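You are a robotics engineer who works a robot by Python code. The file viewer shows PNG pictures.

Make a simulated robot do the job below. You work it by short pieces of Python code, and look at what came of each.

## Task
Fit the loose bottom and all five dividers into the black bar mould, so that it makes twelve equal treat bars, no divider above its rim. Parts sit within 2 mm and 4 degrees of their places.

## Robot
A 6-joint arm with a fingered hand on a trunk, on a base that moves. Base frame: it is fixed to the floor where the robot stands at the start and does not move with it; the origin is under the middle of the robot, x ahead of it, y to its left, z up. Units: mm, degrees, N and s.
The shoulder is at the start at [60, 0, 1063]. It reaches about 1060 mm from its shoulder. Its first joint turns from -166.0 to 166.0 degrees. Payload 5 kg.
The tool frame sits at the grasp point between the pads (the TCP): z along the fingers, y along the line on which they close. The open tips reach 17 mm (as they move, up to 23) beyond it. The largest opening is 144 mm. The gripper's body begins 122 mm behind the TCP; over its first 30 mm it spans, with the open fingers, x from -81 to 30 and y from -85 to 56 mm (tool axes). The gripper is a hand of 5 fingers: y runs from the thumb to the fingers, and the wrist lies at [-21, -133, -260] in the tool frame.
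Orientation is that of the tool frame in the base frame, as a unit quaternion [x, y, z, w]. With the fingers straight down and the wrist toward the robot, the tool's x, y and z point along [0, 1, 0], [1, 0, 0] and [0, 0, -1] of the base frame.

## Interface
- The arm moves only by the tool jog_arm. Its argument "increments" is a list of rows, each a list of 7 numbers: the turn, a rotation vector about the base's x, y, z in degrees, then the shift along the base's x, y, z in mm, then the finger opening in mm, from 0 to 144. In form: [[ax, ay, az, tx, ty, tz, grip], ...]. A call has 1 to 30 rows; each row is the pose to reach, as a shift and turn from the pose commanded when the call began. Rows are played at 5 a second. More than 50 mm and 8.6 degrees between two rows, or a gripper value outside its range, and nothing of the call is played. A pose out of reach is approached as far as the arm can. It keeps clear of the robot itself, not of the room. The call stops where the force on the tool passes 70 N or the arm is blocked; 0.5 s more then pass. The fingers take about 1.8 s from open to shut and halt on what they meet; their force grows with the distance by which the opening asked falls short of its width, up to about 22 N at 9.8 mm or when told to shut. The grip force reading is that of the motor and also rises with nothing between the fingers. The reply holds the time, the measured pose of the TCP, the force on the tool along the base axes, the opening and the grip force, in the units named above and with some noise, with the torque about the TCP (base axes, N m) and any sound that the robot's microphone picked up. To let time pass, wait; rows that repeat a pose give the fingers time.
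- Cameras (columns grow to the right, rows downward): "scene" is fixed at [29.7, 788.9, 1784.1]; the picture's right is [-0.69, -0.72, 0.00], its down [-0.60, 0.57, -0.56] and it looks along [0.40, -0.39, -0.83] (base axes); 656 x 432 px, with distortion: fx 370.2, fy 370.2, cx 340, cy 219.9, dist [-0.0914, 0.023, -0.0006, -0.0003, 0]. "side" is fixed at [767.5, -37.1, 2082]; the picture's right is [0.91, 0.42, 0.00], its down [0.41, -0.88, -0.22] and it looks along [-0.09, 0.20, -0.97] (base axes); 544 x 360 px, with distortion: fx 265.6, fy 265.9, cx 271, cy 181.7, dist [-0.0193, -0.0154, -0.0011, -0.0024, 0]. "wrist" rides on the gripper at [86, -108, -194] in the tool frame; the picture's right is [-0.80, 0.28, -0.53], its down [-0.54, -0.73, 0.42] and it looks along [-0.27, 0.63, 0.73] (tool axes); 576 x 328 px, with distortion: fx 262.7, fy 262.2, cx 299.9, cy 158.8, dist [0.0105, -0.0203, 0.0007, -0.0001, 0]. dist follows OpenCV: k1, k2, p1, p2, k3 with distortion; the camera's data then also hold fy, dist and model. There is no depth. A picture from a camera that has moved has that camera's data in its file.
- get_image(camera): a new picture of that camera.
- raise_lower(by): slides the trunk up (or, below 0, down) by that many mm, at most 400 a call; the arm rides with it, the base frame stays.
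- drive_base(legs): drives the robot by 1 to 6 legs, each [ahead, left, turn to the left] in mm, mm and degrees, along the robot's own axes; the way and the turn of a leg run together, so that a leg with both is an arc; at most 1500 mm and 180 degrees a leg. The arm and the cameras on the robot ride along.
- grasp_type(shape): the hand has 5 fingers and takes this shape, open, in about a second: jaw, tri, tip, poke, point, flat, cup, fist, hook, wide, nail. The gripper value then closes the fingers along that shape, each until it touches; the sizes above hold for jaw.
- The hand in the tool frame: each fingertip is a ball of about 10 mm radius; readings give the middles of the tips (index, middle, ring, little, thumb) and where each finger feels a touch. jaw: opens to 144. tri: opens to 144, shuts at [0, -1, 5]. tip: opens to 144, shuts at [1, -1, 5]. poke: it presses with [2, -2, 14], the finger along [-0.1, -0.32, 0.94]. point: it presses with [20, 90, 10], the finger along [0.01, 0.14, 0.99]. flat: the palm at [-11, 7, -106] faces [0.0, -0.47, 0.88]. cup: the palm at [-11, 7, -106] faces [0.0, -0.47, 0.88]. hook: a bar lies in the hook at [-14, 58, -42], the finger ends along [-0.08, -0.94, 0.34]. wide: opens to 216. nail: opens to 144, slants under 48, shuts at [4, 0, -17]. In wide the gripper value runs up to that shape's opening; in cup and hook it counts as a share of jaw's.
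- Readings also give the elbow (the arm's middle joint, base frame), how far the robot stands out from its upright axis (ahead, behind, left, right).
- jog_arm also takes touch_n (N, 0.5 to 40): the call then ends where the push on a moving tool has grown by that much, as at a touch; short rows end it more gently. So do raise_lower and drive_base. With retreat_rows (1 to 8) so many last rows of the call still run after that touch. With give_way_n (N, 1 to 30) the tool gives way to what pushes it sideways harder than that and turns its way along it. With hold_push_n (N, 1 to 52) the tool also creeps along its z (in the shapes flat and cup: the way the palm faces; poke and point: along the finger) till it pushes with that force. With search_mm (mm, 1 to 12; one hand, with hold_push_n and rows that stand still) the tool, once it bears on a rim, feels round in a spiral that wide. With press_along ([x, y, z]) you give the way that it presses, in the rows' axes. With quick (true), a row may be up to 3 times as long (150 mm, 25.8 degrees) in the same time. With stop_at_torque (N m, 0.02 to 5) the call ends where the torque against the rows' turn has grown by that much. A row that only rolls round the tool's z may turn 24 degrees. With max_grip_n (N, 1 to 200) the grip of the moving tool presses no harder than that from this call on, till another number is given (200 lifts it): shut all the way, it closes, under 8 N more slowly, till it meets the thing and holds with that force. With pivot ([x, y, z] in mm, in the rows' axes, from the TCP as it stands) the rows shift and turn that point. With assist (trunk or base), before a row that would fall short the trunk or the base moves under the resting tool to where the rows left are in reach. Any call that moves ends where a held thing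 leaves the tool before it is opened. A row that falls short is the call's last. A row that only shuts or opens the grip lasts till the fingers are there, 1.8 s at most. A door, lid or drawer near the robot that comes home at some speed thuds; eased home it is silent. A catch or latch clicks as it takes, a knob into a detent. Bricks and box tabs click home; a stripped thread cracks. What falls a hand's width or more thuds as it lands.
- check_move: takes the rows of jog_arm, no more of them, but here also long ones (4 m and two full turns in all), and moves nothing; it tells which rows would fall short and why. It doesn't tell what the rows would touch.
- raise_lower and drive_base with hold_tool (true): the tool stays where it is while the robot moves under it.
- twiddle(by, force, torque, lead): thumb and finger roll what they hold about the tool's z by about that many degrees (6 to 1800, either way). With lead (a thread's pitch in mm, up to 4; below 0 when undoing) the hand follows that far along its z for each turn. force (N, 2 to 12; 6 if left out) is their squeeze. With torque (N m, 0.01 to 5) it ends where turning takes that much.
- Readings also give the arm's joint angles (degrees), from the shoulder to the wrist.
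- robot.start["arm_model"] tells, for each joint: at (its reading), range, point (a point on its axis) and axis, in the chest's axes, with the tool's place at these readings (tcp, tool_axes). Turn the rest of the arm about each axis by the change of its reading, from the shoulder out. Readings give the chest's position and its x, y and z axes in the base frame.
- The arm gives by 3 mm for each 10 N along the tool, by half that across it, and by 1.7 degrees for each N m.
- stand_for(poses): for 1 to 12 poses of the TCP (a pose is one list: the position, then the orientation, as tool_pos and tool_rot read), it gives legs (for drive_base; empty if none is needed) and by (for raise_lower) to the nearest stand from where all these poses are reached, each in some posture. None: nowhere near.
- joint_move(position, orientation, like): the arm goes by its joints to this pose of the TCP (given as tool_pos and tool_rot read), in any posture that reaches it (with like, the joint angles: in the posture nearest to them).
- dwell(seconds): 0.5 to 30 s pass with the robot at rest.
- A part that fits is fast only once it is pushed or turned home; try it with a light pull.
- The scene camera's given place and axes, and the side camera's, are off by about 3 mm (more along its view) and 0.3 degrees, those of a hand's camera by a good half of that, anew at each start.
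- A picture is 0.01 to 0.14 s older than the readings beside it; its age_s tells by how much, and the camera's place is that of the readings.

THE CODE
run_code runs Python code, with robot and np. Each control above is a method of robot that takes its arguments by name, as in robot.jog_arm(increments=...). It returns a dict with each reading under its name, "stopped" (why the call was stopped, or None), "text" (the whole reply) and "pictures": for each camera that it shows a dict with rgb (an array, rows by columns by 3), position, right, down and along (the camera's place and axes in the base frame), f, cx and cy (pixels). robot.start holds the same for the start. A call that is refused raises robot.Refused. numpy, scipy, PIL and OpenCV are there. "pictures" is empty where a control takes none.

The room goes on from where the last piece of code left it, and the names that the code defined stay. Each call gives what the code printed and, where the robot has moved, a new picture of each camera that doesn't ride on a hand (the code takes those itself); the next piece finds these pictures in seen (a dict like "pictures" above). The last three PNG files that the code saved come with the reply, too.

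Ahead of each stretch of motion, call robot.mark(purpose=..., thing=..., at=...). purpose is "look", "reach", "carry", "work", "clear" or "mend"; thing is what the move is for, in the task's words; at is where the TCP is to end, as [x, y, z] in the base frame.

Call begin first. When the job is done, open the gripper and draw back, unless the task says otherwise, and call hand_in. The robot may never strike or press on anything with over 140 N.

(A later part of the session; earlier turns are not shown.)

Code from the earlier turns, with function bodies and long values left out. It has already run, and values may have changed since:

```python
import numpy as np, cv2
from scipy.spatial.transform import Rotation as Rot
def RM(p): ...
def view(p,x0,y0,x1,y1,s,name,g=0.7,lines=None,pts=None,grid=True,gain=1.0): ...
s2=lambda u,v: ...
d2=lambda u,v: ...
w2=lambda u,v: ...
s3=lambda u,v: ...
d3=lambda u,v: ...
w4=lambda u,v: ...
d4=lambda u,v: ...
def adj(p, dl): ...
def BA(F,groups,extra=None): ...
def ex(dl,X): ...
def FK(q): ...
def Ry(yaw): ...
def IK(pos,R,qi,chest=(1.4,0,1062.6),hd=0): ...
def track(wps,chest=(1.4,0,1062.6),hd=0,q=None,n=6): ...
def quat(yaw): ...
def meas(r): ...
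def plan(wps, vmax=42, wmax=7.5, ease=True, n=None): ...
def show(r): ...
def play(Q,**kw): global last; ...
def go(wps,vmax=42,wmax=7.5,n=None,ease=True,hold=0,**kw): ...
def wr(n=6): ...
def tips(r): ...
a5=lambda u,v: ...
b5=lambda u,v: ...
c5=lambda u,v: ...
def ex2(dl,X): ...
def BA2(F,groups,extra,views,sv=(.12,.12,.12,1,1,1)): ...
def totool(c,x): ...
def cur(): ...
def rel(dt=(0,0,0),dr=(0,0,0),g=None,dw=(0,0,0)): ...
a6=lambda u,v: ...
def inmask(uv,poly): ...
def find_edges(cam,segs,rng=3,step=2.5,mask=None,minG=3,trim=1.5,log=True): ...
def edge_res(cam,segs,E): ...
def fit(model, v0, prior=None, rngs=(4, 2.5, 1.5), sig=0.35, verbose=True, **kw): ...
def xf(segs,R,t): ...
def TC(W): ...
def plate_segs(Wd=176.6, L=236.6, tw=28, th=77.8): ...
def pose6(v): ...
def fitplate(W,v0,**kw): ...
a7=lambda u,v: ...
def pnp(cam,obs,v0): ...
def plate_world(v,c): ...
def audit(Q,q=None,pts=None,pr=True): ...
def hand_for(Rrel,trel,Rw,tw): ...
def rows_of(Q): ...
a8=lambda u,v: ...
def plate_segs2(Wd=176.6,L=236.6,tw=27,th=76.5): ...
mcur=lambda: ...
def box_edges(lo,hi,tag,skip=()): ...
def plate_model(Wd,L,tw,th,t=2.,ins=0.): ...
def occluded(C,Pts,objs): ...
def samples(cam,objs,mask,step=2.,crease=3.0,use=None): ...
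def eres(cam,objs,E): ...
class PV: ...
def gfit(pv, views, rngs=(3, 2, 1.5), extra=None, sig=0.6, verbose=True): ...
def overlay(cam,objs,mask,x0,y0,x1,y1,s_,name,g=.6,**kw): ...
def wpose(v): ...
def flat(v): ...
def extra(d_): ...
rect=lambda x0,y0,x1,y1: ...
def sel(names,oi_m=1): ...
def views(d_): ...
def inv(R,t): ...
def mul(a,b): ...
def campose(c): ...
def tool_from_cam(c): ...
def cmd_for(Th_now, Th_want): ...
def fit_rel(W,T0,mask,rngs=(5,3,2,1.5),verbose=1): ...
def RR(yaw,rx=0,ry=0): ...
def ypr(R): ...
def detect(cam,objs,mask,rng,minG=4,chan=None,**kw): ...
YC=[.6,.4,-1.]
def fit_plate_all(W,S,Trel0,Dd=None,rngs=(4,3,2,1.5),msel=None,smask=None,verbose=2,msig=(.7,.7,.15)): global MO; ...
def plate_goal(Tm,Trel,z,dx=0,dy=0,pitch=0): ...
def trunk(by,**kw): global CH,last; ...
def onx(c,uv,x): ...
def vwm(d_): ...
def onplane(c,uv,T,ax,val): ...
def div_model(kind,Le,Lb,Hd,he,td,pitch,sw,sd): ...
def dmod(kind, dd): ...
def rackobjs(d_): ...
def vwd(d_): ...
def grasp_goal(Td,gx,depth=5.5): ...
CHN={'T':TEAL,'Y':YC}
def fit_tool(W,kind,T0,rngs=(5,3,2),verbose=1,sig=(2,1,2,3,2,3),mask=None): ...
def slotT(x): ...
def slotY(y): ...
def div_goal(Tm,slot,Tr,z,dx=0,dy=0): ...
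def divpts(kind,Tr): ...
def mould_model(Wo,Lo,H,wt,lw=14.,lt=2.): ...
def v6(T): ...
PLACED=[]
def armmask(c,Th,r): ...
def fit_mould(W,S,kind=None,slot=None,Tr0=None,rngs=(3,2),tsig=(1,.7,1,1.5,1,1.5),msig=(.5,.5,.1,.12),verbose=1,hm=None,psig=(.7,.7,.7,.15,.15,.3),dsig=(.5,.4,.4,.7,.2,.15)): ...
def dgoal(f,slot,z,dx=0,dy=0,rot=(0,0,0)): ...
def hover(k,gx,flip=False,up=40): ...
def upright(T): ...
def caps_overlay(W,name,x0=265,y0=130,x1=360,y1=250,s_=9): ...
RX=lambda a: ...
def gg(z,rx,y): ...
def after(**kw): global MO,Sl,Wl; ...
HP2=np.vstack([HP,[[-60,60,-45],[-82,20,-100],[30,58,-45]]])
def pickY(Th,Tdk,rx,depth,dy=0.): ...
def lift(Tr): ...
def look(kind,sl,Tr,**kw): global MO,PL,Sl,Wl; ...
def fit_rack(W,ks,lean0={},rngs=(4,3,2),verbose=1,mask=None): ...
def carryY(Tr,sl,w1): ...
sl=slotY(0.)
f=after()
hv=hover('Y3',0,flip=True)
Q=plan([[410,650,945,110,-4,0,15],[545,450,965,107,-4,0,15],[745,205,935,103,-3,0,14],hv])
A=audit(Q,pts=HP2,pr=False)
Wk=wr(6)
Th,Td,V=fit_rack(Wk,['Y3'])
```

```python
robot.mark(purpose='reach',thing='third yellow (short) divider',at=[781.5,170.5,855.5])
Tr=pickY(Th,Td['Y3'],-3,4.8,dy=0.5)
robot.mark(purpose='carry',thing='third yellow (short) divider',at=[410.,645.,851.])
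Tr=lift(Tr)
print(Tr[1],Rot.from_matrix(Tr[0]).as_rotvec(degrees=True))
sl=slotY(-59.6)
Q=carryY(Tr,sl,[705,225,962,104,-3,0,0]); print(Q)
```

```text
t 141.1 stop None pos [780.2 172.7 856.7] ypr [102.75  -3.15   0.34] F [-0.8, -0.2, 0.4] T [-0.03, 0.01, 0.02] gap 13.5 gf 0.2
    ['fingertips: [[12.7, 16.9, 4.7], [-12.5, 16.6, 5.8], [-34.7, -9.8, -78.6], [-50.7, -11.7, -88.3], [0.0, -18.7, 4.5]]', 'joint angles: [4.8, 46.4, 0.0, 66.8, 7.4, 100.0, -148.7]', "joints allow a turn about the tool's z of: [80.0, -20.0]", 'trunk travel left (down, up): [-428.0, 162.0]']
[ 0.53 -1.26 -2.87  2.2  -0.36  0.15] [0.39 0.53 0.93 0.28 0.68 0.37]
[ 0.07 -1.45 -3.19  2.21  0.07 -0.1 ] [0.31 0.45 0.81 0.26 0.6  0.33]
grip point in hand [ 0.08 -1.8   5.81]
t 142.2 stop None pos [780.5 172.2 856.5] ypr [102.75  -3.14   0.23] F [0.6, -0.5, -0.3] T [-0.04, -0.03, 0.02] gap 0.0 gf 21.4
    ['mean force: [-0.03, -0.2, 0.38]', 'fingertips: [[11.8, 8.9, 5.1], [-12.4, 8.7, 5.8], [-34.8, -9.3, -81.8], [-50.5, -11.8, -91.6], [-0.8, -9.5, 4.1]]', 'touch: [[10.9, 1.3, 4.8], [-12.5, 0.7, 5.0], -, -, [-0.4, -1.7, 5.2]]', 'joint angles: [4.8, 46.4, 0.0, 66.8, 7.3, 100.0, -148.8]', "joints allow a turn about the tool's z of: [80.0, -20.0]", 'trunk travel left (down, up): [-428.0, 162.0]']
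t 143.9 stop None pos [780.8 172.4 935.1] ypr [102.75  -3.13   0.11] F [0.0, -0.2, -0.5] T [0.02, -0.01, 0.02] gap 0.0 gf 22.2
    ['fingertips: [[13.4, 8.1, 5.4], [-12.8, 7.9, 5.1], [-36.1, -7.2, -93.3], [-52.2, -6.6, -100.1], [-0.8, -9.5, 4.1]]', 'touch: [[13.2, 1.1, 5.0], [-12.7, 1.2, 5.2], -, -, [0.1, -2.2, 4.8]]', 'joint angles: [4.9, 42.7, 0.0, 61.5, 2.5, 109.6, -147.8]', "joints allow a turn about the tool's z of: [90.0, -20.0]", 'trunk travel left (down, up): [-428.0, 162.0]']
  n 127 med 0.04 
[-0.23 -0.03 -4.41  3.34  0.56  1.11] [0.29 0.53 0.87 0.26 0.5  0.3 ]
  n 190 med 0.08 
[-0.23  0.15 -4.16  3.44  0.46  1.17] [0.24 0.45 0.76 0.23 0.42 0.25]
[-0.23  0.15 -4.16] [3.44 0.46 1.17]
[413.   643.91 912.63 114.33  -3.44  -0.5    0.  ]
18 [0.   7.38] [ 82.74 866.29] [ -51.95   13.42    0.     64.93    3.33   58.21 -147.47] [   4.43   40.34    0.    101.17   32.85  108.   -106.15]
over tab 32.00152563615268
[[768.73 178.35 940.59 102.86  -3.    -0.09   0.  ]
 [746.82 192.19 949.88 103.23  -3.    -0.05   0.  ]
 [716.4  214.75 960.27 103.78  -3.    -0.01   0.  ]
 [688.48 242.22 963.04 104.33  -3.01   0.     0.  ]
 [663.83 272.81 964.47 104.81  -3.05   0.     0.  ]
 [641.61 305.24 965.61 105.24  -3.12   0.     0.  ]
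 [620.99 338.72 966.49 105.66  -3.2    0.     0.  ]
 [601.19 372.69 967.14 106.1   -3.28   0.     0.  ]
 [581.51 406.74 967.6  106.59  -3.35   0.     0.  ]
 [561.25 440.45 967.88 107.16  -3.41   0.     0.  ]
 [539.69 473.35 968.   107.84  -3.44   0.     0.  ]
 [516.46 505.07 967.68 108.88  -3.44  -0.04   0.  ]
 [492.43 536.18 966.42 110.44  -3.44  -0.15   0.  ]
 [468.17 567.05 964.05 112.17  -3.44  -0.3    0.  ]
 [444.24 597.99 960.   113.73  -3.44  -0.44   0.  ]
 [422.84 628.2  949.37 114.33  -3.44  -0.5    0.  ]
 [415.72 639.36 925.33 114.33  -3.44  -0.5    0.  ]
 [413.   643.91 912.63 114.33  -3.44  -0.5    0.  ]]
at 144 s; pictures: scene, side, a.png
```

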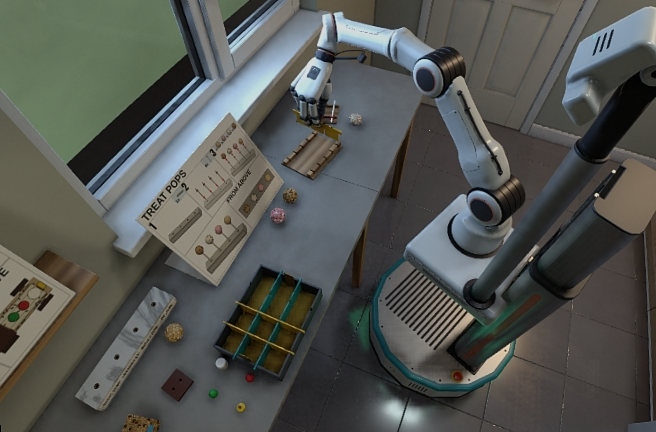

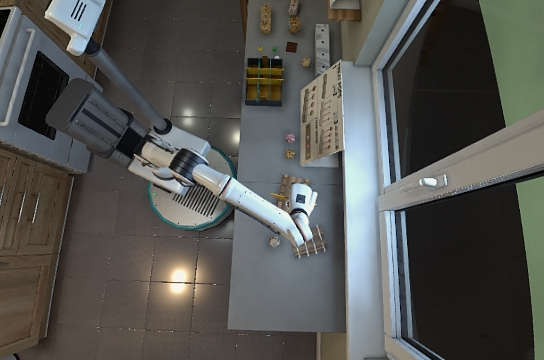

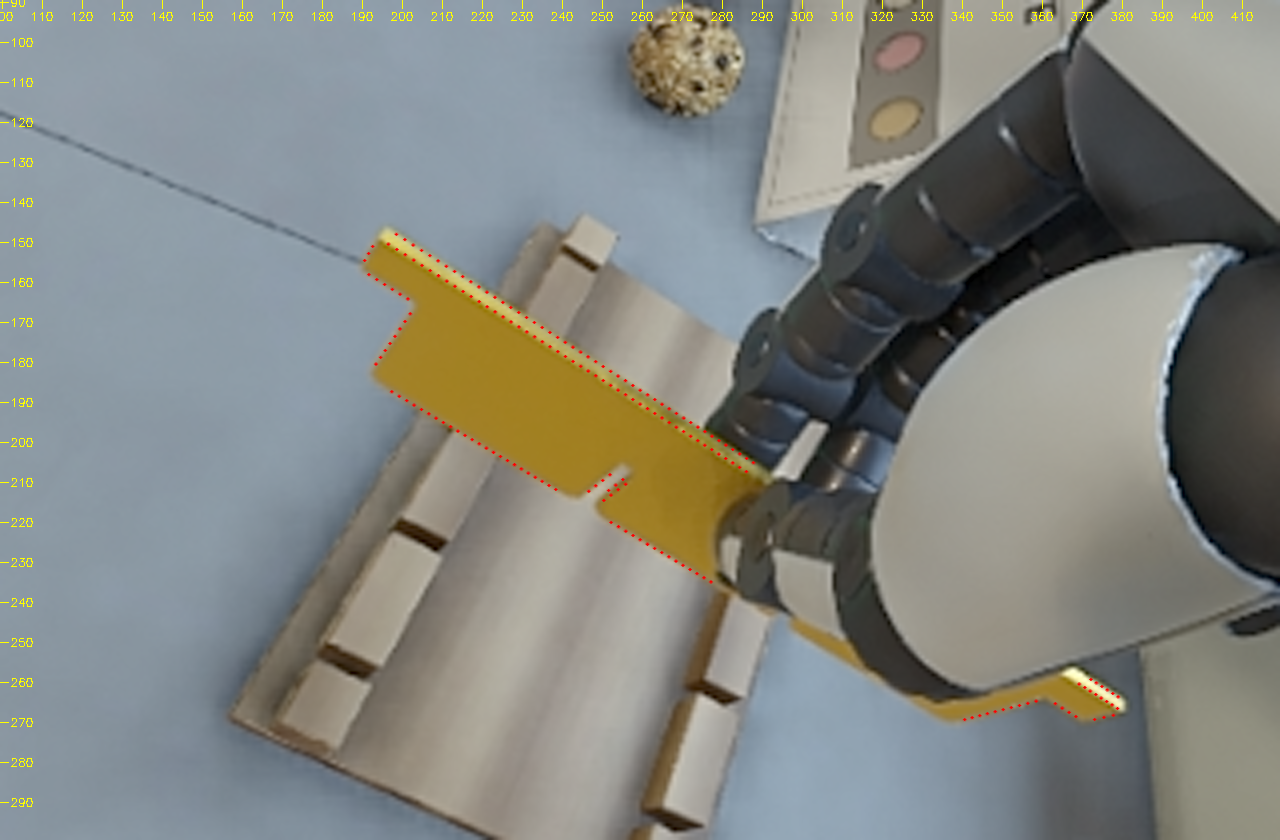

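```python
play(Q)
CHN['Y']=[.6,.5,-.6]
f=look('Y',sl,Tr,tsig=(1,.7,1,1.5,1.5,1.5),rngs=(4,3,2))
# hand vs near tab at the seated pose
g=dgoal(f,sl,0); P=(RR(*g[3:6])@HP2.T).T+g[:3]
Tm=f['Tm']; Pm=(P-Tm[1])@Tm[0]
m=(Pm[:,2]>-35); print('hand points below tab top+11: min y',Pm[m][:,1].min(),'max y',Pm[m][:,1].max())
```

```text
t 148.6 stop None pos [413.7 645.1 913.8] ypr [114.14  -3.43  -0.38] F [0.0, 0.2, -0.2] T [-0.01, 0.02, -0.02] gap 0.0 gf 22.5
    ['fingertips: [[13.4, 8.1, 5.4], [-12.4, 7.6, 6.2], [-36.1, -7.2, -93.3], [-52.2, -6.6, -100.1], [-0.8, -9.5, 4.1]]', 'touch: [[12.8, 0.4, 4.5], [-13.2, 0.6, 4.5], -, -, [0.2, -2.0, 5.0]]', 'joint angles: [-51.9, 21.0, 0.0, 98.6, 32.8, 58.3, -106.9]', "joints allow a turn about the tool's z of: [40.0, -70.0]", 'trunk travel left (down, up): [-428.0, 162.0]']
  n 930 med 0.08 
  n 77 med 0.07 
mould [389.77 698.72 857.3  113.13] [0.24 0.33 0.1  0.07] w [-0.06 -0.02  0.   -0.55  1.34 -0.46] 
plate [   1.13 -116.4    49.99   -0.13    0.35    0.38] [0.17 0.23 0.36 0.11 0.12 0.08]
placed 0 [ 0.17 -0.04 -0.    0.04 -0.01 -0.01] [0.32 0.25 0.37 0.62 0.19 0.12]
placed 1 [ 0.28 -0.17  0.01  0.05  0.   -0.05] [0.4  0.13 0.38 0.53 0.19 0.07]
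placed 2 [-0.03  0.28 -0.27 -0.01  0.02  0.01] [0.32 0.31 0.31 0.69 0.17 0.14]
placed 3 [ 0.25  0.09 -0.08 -0.    0.01  0.  ] [0.41 0.28 0.33 0.69 0.18 0.13]
in hand [-0.49  0.06 -4.37  3.55  0.76  1.11] [0.22 0.27 0.45 0.17 0.28 0.16]
in slot [ -3.48  -1.04 -60.15   0.14   0.37   0.1 ]
[[ 85.18  -0.89 -60.73]
 [-92.15  -1.19 -59.57]
 [ 85.51  -1.01 -10.23]
 [-91.82  -1.31  -9.07]]
hand points below tab top+11: min y -57.47466866992305 max y -57.47466866992305
at 149 s; pictures: scene, side, a.png, b.png
```

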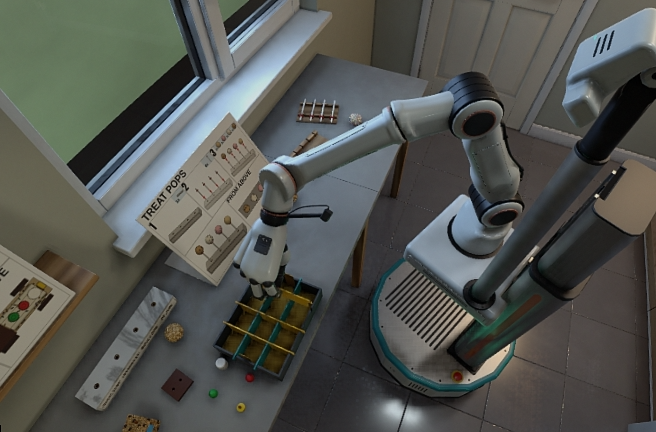

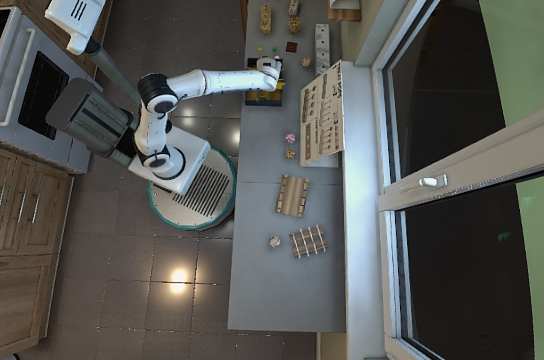

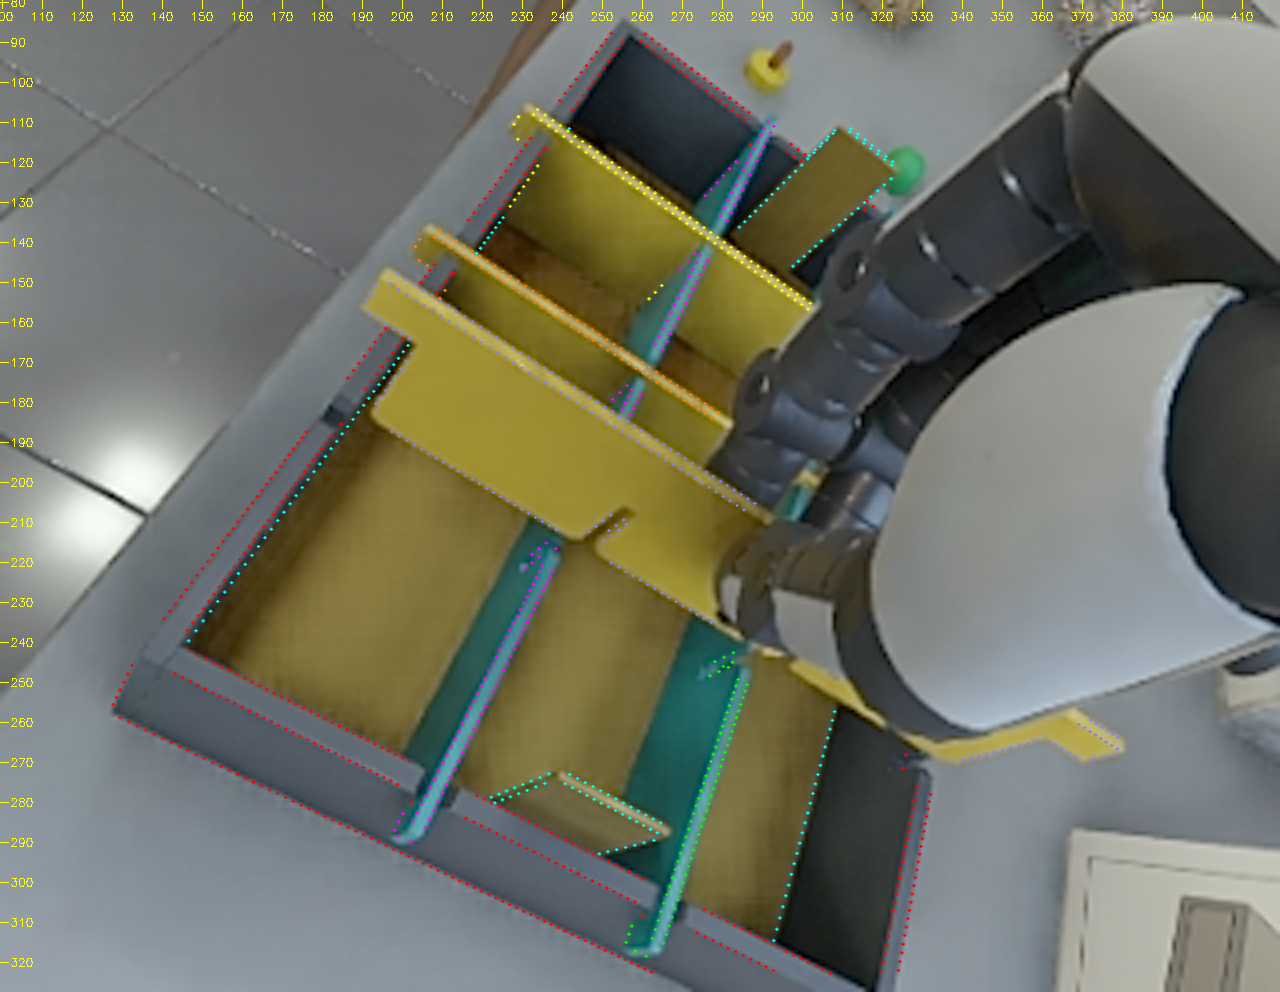

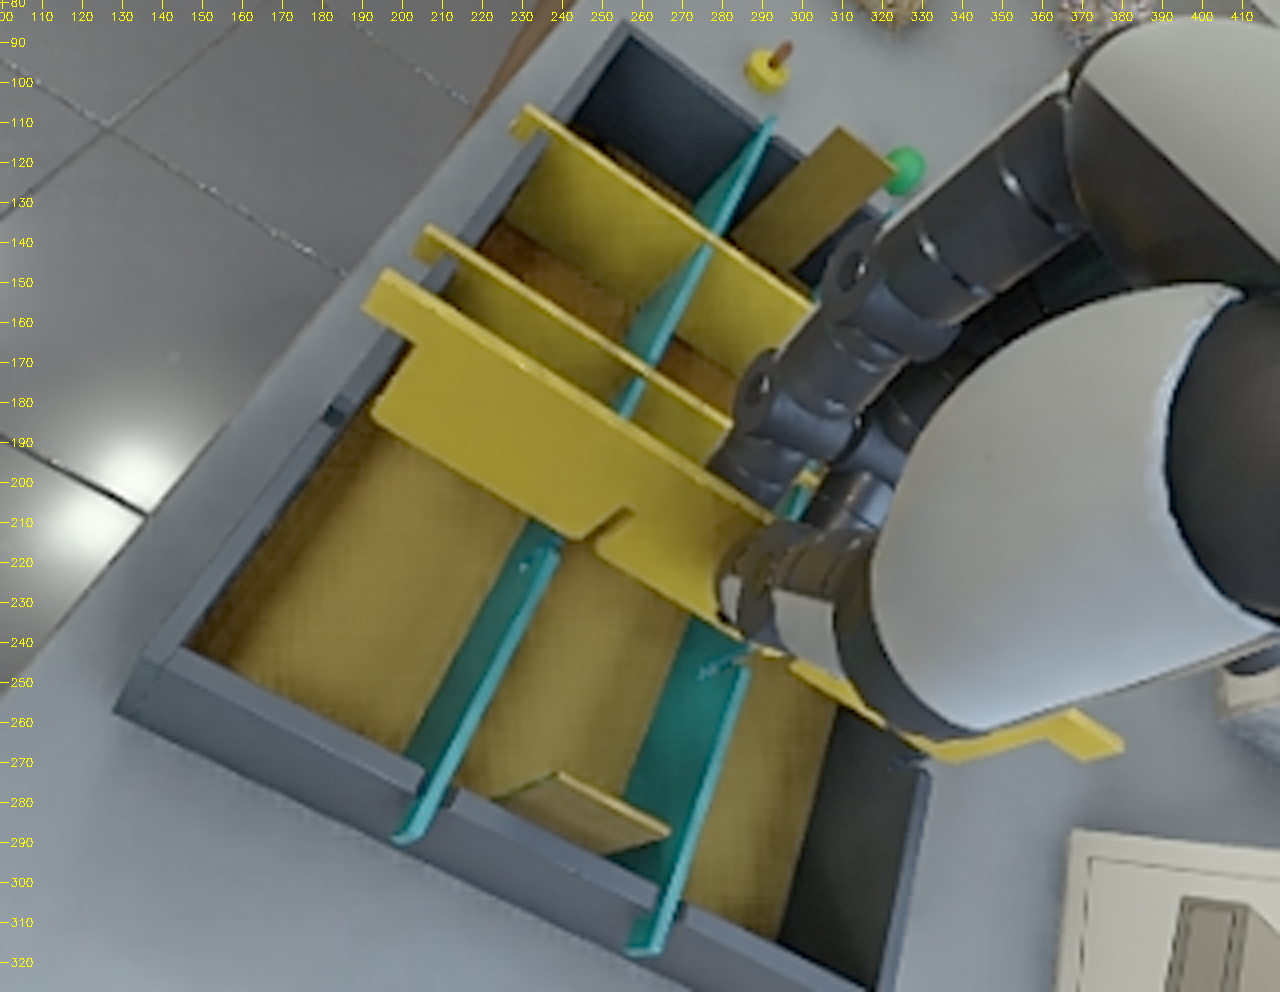

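```python
Q=np.array([dgoal(f,sl,z) for z in(-57,-54.5,-52,-49.5,-47,-44.5,-42)])
print(Q[[0,-1]])
play(Q,touch_n=4)
f=look('Y',sl,f['Tr'],tsig=(1,.7,1,1.5,1.5,1.5),rngs=(4,3,2))
```

```text
[[409.41 643.53 909.48 114.45  -3.56  -0.88   0.  ]
 [409.41 643.53 894.48 114.45  -3.56  -0.88   0.  ]]
t 150.4 stop None pos [409.3 643.3 894.9] ypr [114.51  -3.56  -0.89] F [-0.5, 0.4, -1.0] T [-0.01, -0.02, -0.01] gap 0.0 gf 22.0
    ['fingertips: [[11.9, 8.9, 5.0], [-12.6, 8.6, 5.6], [-36.1, -7.2, -93.3], [-52.2, -6.6, -100.1], [-0.8, -9.5, 4.1]]', 'touch: [[12.4, 0.6, 5.2], [-12.1, 0.9, 4.6], -, -, [-0.9, -1.9, 4.9]]', 'joint angles: [-52.1, 21.8, 0.0, 100.4, 35.3, 56.2, -109.3]', "joints allow a turn about the tool's z of: [40.0, -70.0]", 'trunk travel left (down, up): [-428.0, 162.0]']
  n 961 med 0.08 
  n 77 med 0.07 
mould [389.81 698.58 857.31 113.1 ] [0.23 0.33 0.1  0.07] w [-0.03 -0.02 -0.02 -0.44  0.54  1.1 ] 
plate [   1.03 -116.3    49.94   -0.14    0.35    0.28] [0.17 0.21 0.34 0.11 0.12 0.12]
placed 0 [ 0.35 -0.03 -0.02  0.05 -0.01 -0.  ] [0.29 0.26 0.36 0.64 0.18 0.12]
placed 1 [ 0.35 -0.19  0.01  0.05 -0.01 -0.07] [0.42 0.13 0.38 0.48 0.19 0.07]
placed 2 [ 0.13  0.24 -0.29  0.04  0.06  0.02] [0.3  0.32 0.3  0.69 0.17 0.14]
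placed 3 [ 0.6   0.1  -0.08 -0.03  0.04  0.  ] [0.26 0.29 0.33 0.68 0.18 0.14]
in hand [-0.53  0.04 -4.55  3.63  0.98  1.11] [0.21 0.27 0.45 0.18 0.29 0.17]
in slot [  0.08  -0.6  -41.93   0.04   0.27  -0.35]
[[ 88.75  -1.14 -42.34]
 [-88.59  -0.06 -41.51]
 [ 88.99  -1.18   8.16]
 [-88.35  -0.1    8.99]]
at 150 s; pictures: scene, side, a.png, b.png
```

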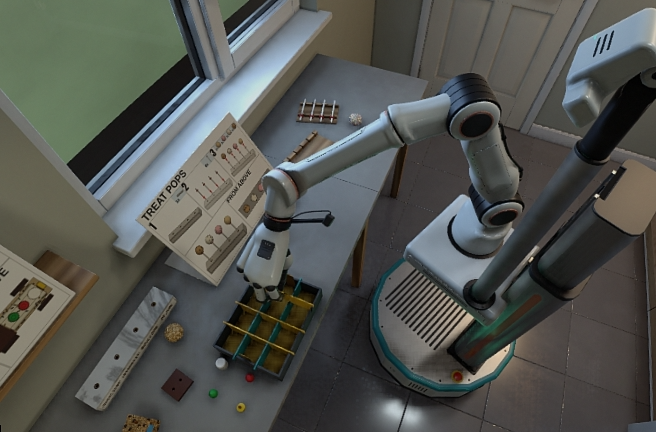

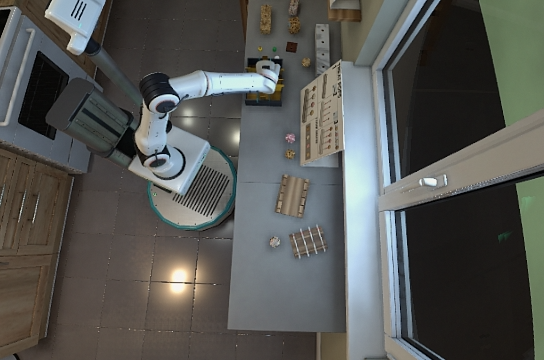

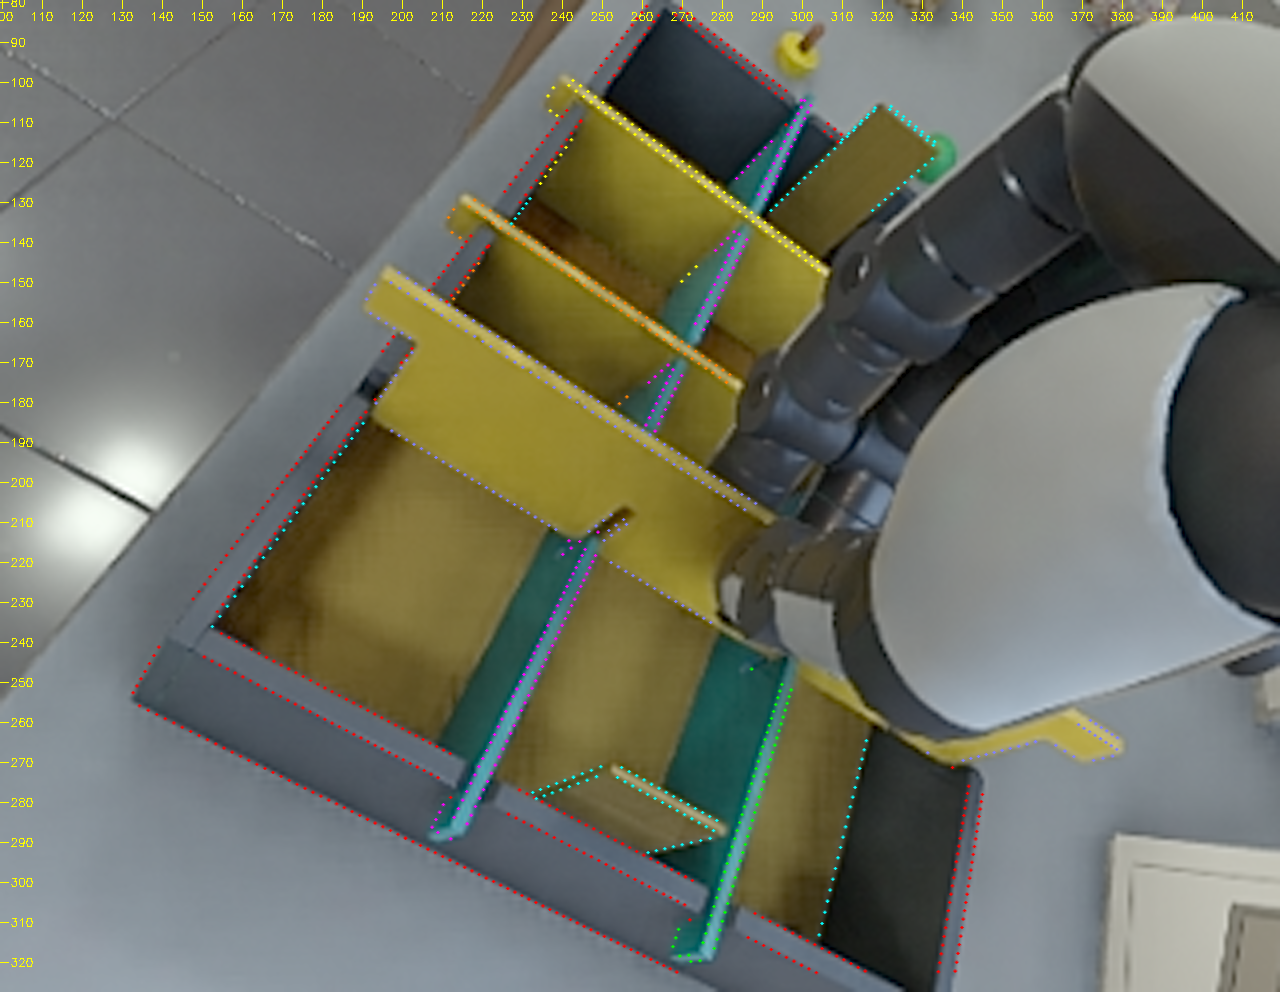

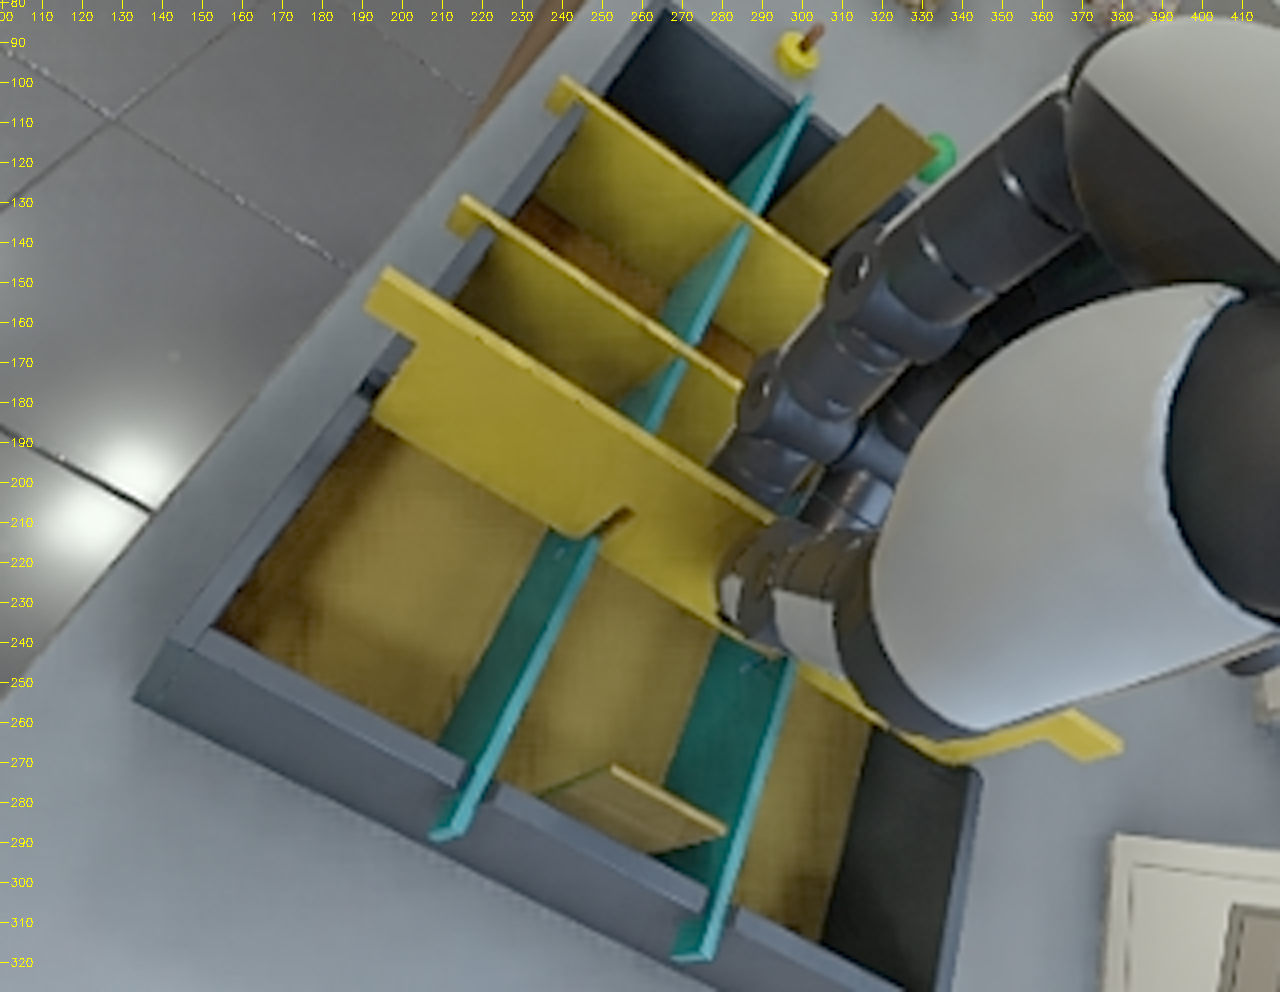

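```python
Q=np.array([dgoal(f,sl,z,dx=.2) for z in(-40,-37.5,-35,-32.5,-30,-27)])
print(cur()); print(Q[[0,-1]])
play(Q,touch_n=3)
f=look('Y',sl,f['Tr'],tsig=(1,.7,1,1.5,1.5,1.5),rngs=(4,3,2))
```

```text
[409.41 643.53 894.48 114.45  -3.56  -0.88   0.  ]
[[409.08 644.05 892.55 114.12  -3.6   -1.15   0.  ]
 [409.08 644.05 879.55 114.12  -3.6   -1.15   0.  ]]
t 152.0 stop None pos [409.9 642.9 880. ] ypr [114.04  -3.47  -0.74] F [-0.5, -1.0, -0.9] T [0.04, 0.01, -0.01] gap 0.0 gf 22.6
    ['fingertips: [[11.6, 9.3, 4.5], [-12.6, 8.6, 5.6], [-36.1, -7.2, -93.3], [-52.2, -6.6, -100.1], [-0.8, -9.5, 4.1]]', 'touch: [[11.5, 0.6, 4.9], [-12.4, 1.3, 4.5], -, -, [-1.0, -2.2, 5.8]]', 'joint angles: [-52.3, 22.9, 0.0, 101.2, 37.2, 54.3, -110.2]', "joints allow a turn about the tool's z of: [40.0, -70.0]", 'trunk travel left (down, up): [-428.0, 162.0]']
  n 976 med 0.09 
  n 78 med 0.07 
mould [389.85 698.58 857.32 113.13] [0.24 0.33 0.1  0.07] w [-0.05 -0.01  0.02 -0.78 -0.03 -0.04] 
plate [   1.01 -116.31   49.95   -0.11    0.37    0.38] [0.16 0.2  0.32 0.1  0.12 0.08]
placed 0 [ 0.14 -0.03  0.03 -0.09 -0.   -0.01] [0.26 0.27 0.36 0.64 0.18 0.12]
placed 1 [ 0.45 -0.22 -0.01  0.04 -0.01 -0.08] [0.36 0.13 0.37 0.48 0.18 0.07]
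placed 2 [ 0.1   0.22 -0.27  0.    0.07  0.02] [0.31 0.33 0.3  0.69 0.17 0.14]
placed 3 [ 0.6   0.09 -0.08 -0.02  0.06 -0.  ] [0.24 0.29 0.32 0.67 0.17 0.14]
in hand [-0.4   0.06 -4.36  3.8   0.74  1.38] [0.23 0.29 0.48 0.21 0.32 0.19]
in slot [  0.7    0.37 -26.64   0.29   0.1    0.38]
[[ 89.37   0.96 -26.8 ]
 [-87.96  -0.22 -26.48]
 [ 89.46   0.71  23.7 ]
 [-87.87  -0.48  24.02]]
at 152 s; pictures: scene, side, a.png, b.png
```

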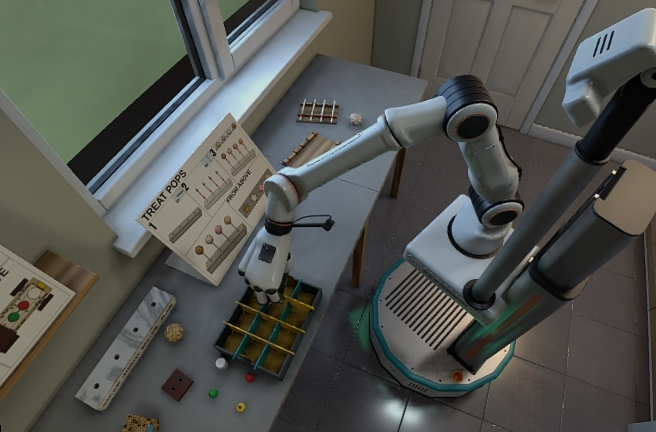

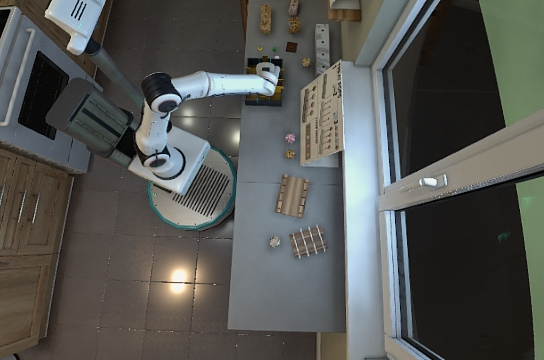

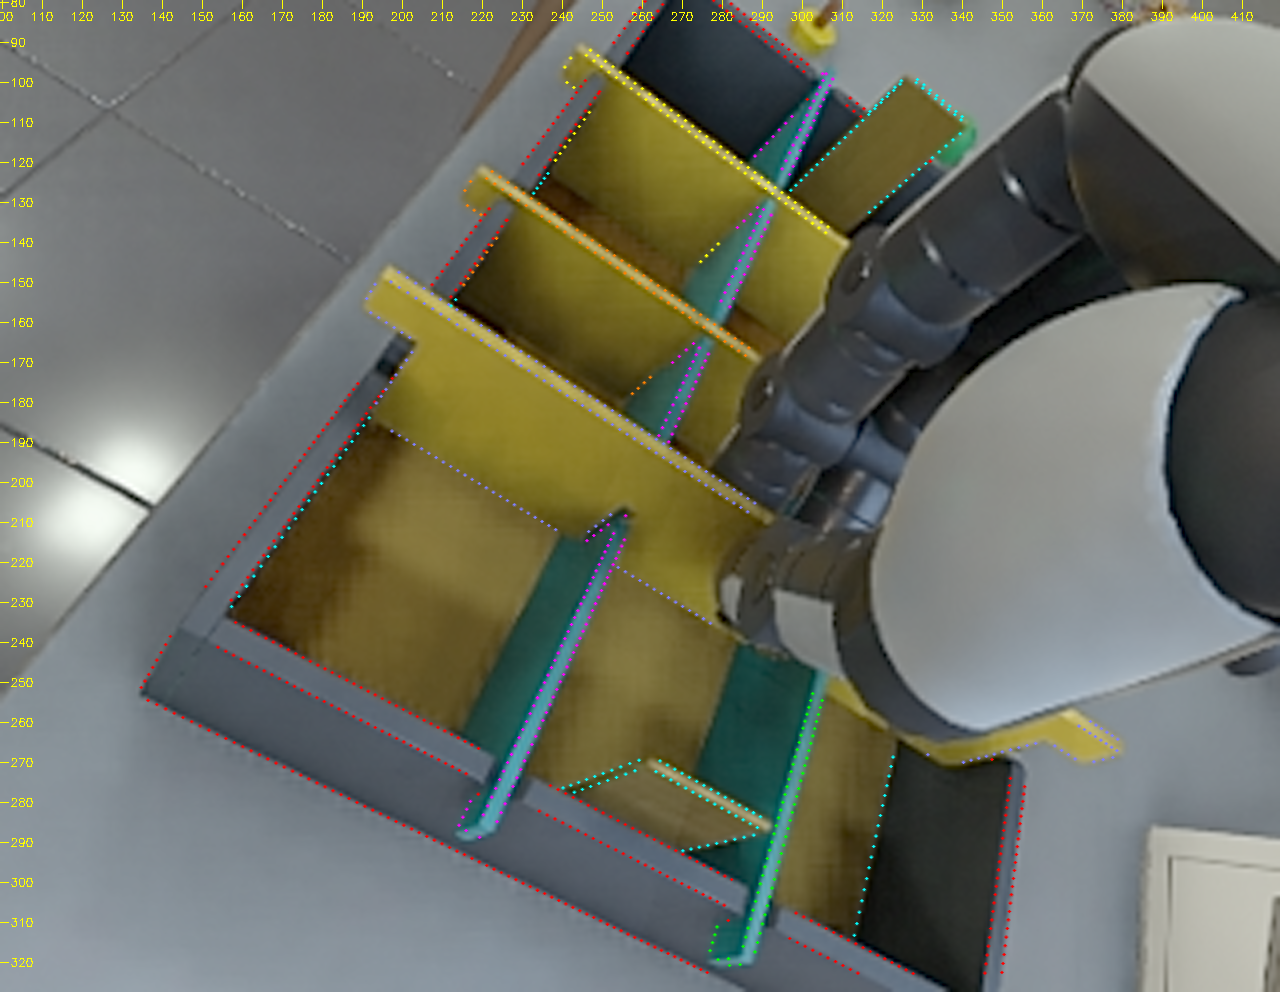

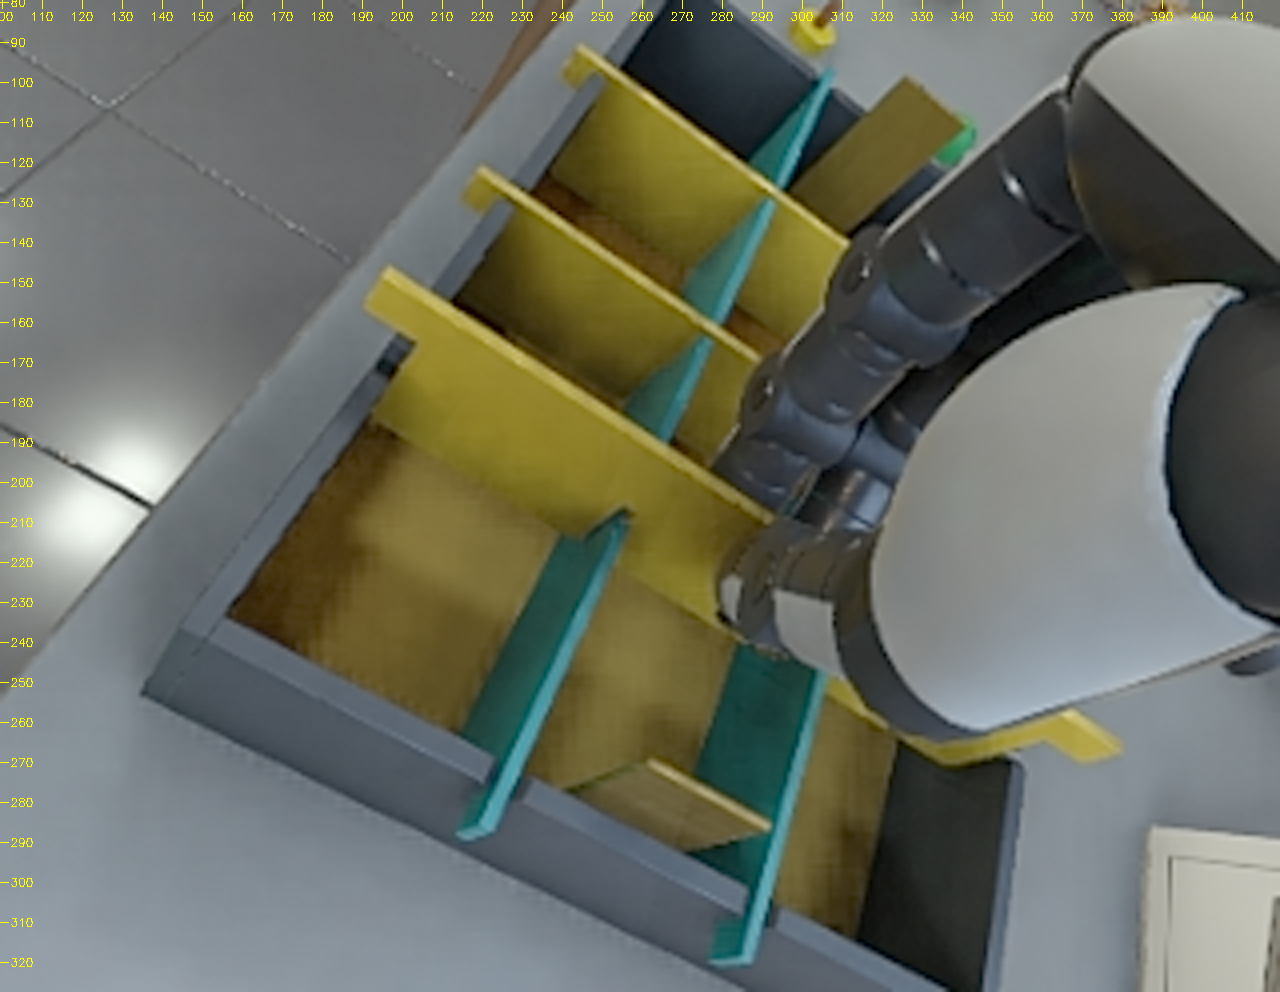

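```python
Q=np.array([dgoal(f,sl,z,dx=.15,dy=.15,rot=(.15,0,.17)) for z in(-25,-22,-18.5,-15,-11.5,-8,-5,-2.5,0,1.5,2.5)])
print(cur()); print(Q[[0,-1]])
robot.mark(purpose='work',thing='third yellow (short) divider (press home)',at=[float(x) for x in Q[-1][:3]])
play(Q,touch_n=8)
f=look('Y',sl,f['Tr'],tsig=(1,.7,1,1.5,1.5,1.5),rngs=(4,3,2))
```

```text
[409.08 644.05 879.55 114.12  -3.6   -1.15   0.  ]
[[409.68 644.07 877.92 114.34  -3.74  -1.25   0.  ]
 [409.68 644.07 850.42 114.34  -3.74  -1.25   0.  ]]
t 154.4 stop None pos [411.4 643.8 853.2] ypr [114.08  -3.72  -1.26] F [-0.6, -1.9, 6.7] T [-0.03, 0.05, -0.02] gap 0.0 gf 22.1
    ['fingertips: [[11.7, 8.5, 4.9], [-12.6, 8.6, 5.6], [-36.1, -7.2, -93.3], [-52.2, -6.6, -100.1], [-0.8, -9.5, 4.1]]', 'touch: [[11.8, 0.5, 5.6], [-12.0, 0.9, 5.0], -, -, [0.1, -2.4, 5.1]]', 'joint angles: [-52.3, 24.8, 0.0, 102.6, 41.0, 51.5, -113.7]', "joints allow a turn about the tool's z of: [40.0, -70.0]", 'trunk travel left (down, up): [-428.0, 162.0]']
  n 993 med 0.08 
  n 70 med 0.06 
mould [389.84 698.59 857.32 113.12] [0.24 0.35 0.1  0.07] w [-0.02 -0.01  0.01  0.09  0.35 -0.98] 
plate [   0.85 -116.32   49.93   -0.09    0.34    0.36] [0.15 0.19 0.29 0.09 0.11 0.07]
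placed 0 [ 0.21 -0.   -0.   -0.08  0.    0.  ] [0.24 0.3  0.35 0.62 0.18 0.13]
placed 1 [ 0.15 -0.21  0.05  0.02  0.   -0.08] [0.27 0.13 0.35 0.45 0.17 0.07]
placed 2 [ 0.21  0.04 -0.11  0.08  0.02 -0.  ] [0.25 0.34 0.28 0.68 0.16 0.14]
placed 3 [ 0.65  0.07 -0.08  0.03  0.05 -0.01] [0.2  0.3  0.3  0.66 0.17 0.14]
in hand [-0.32  0.21 -4.25  4.33  1.19  0.94] [0.29 0.4  0.68 0.79 0.52 0.32]
in slot [ 0.26  0.21 -0.43  0.56  0.02 -0.03]
[[ 88.93   0.16  -0.46]
 [-88.41   0.26  -0.39]
 [ 88.95  -0.34  50.03]
 [-88.39  -0.24  50.11]]
at 154 s; pictures: scene, side, a.png, b.png
```

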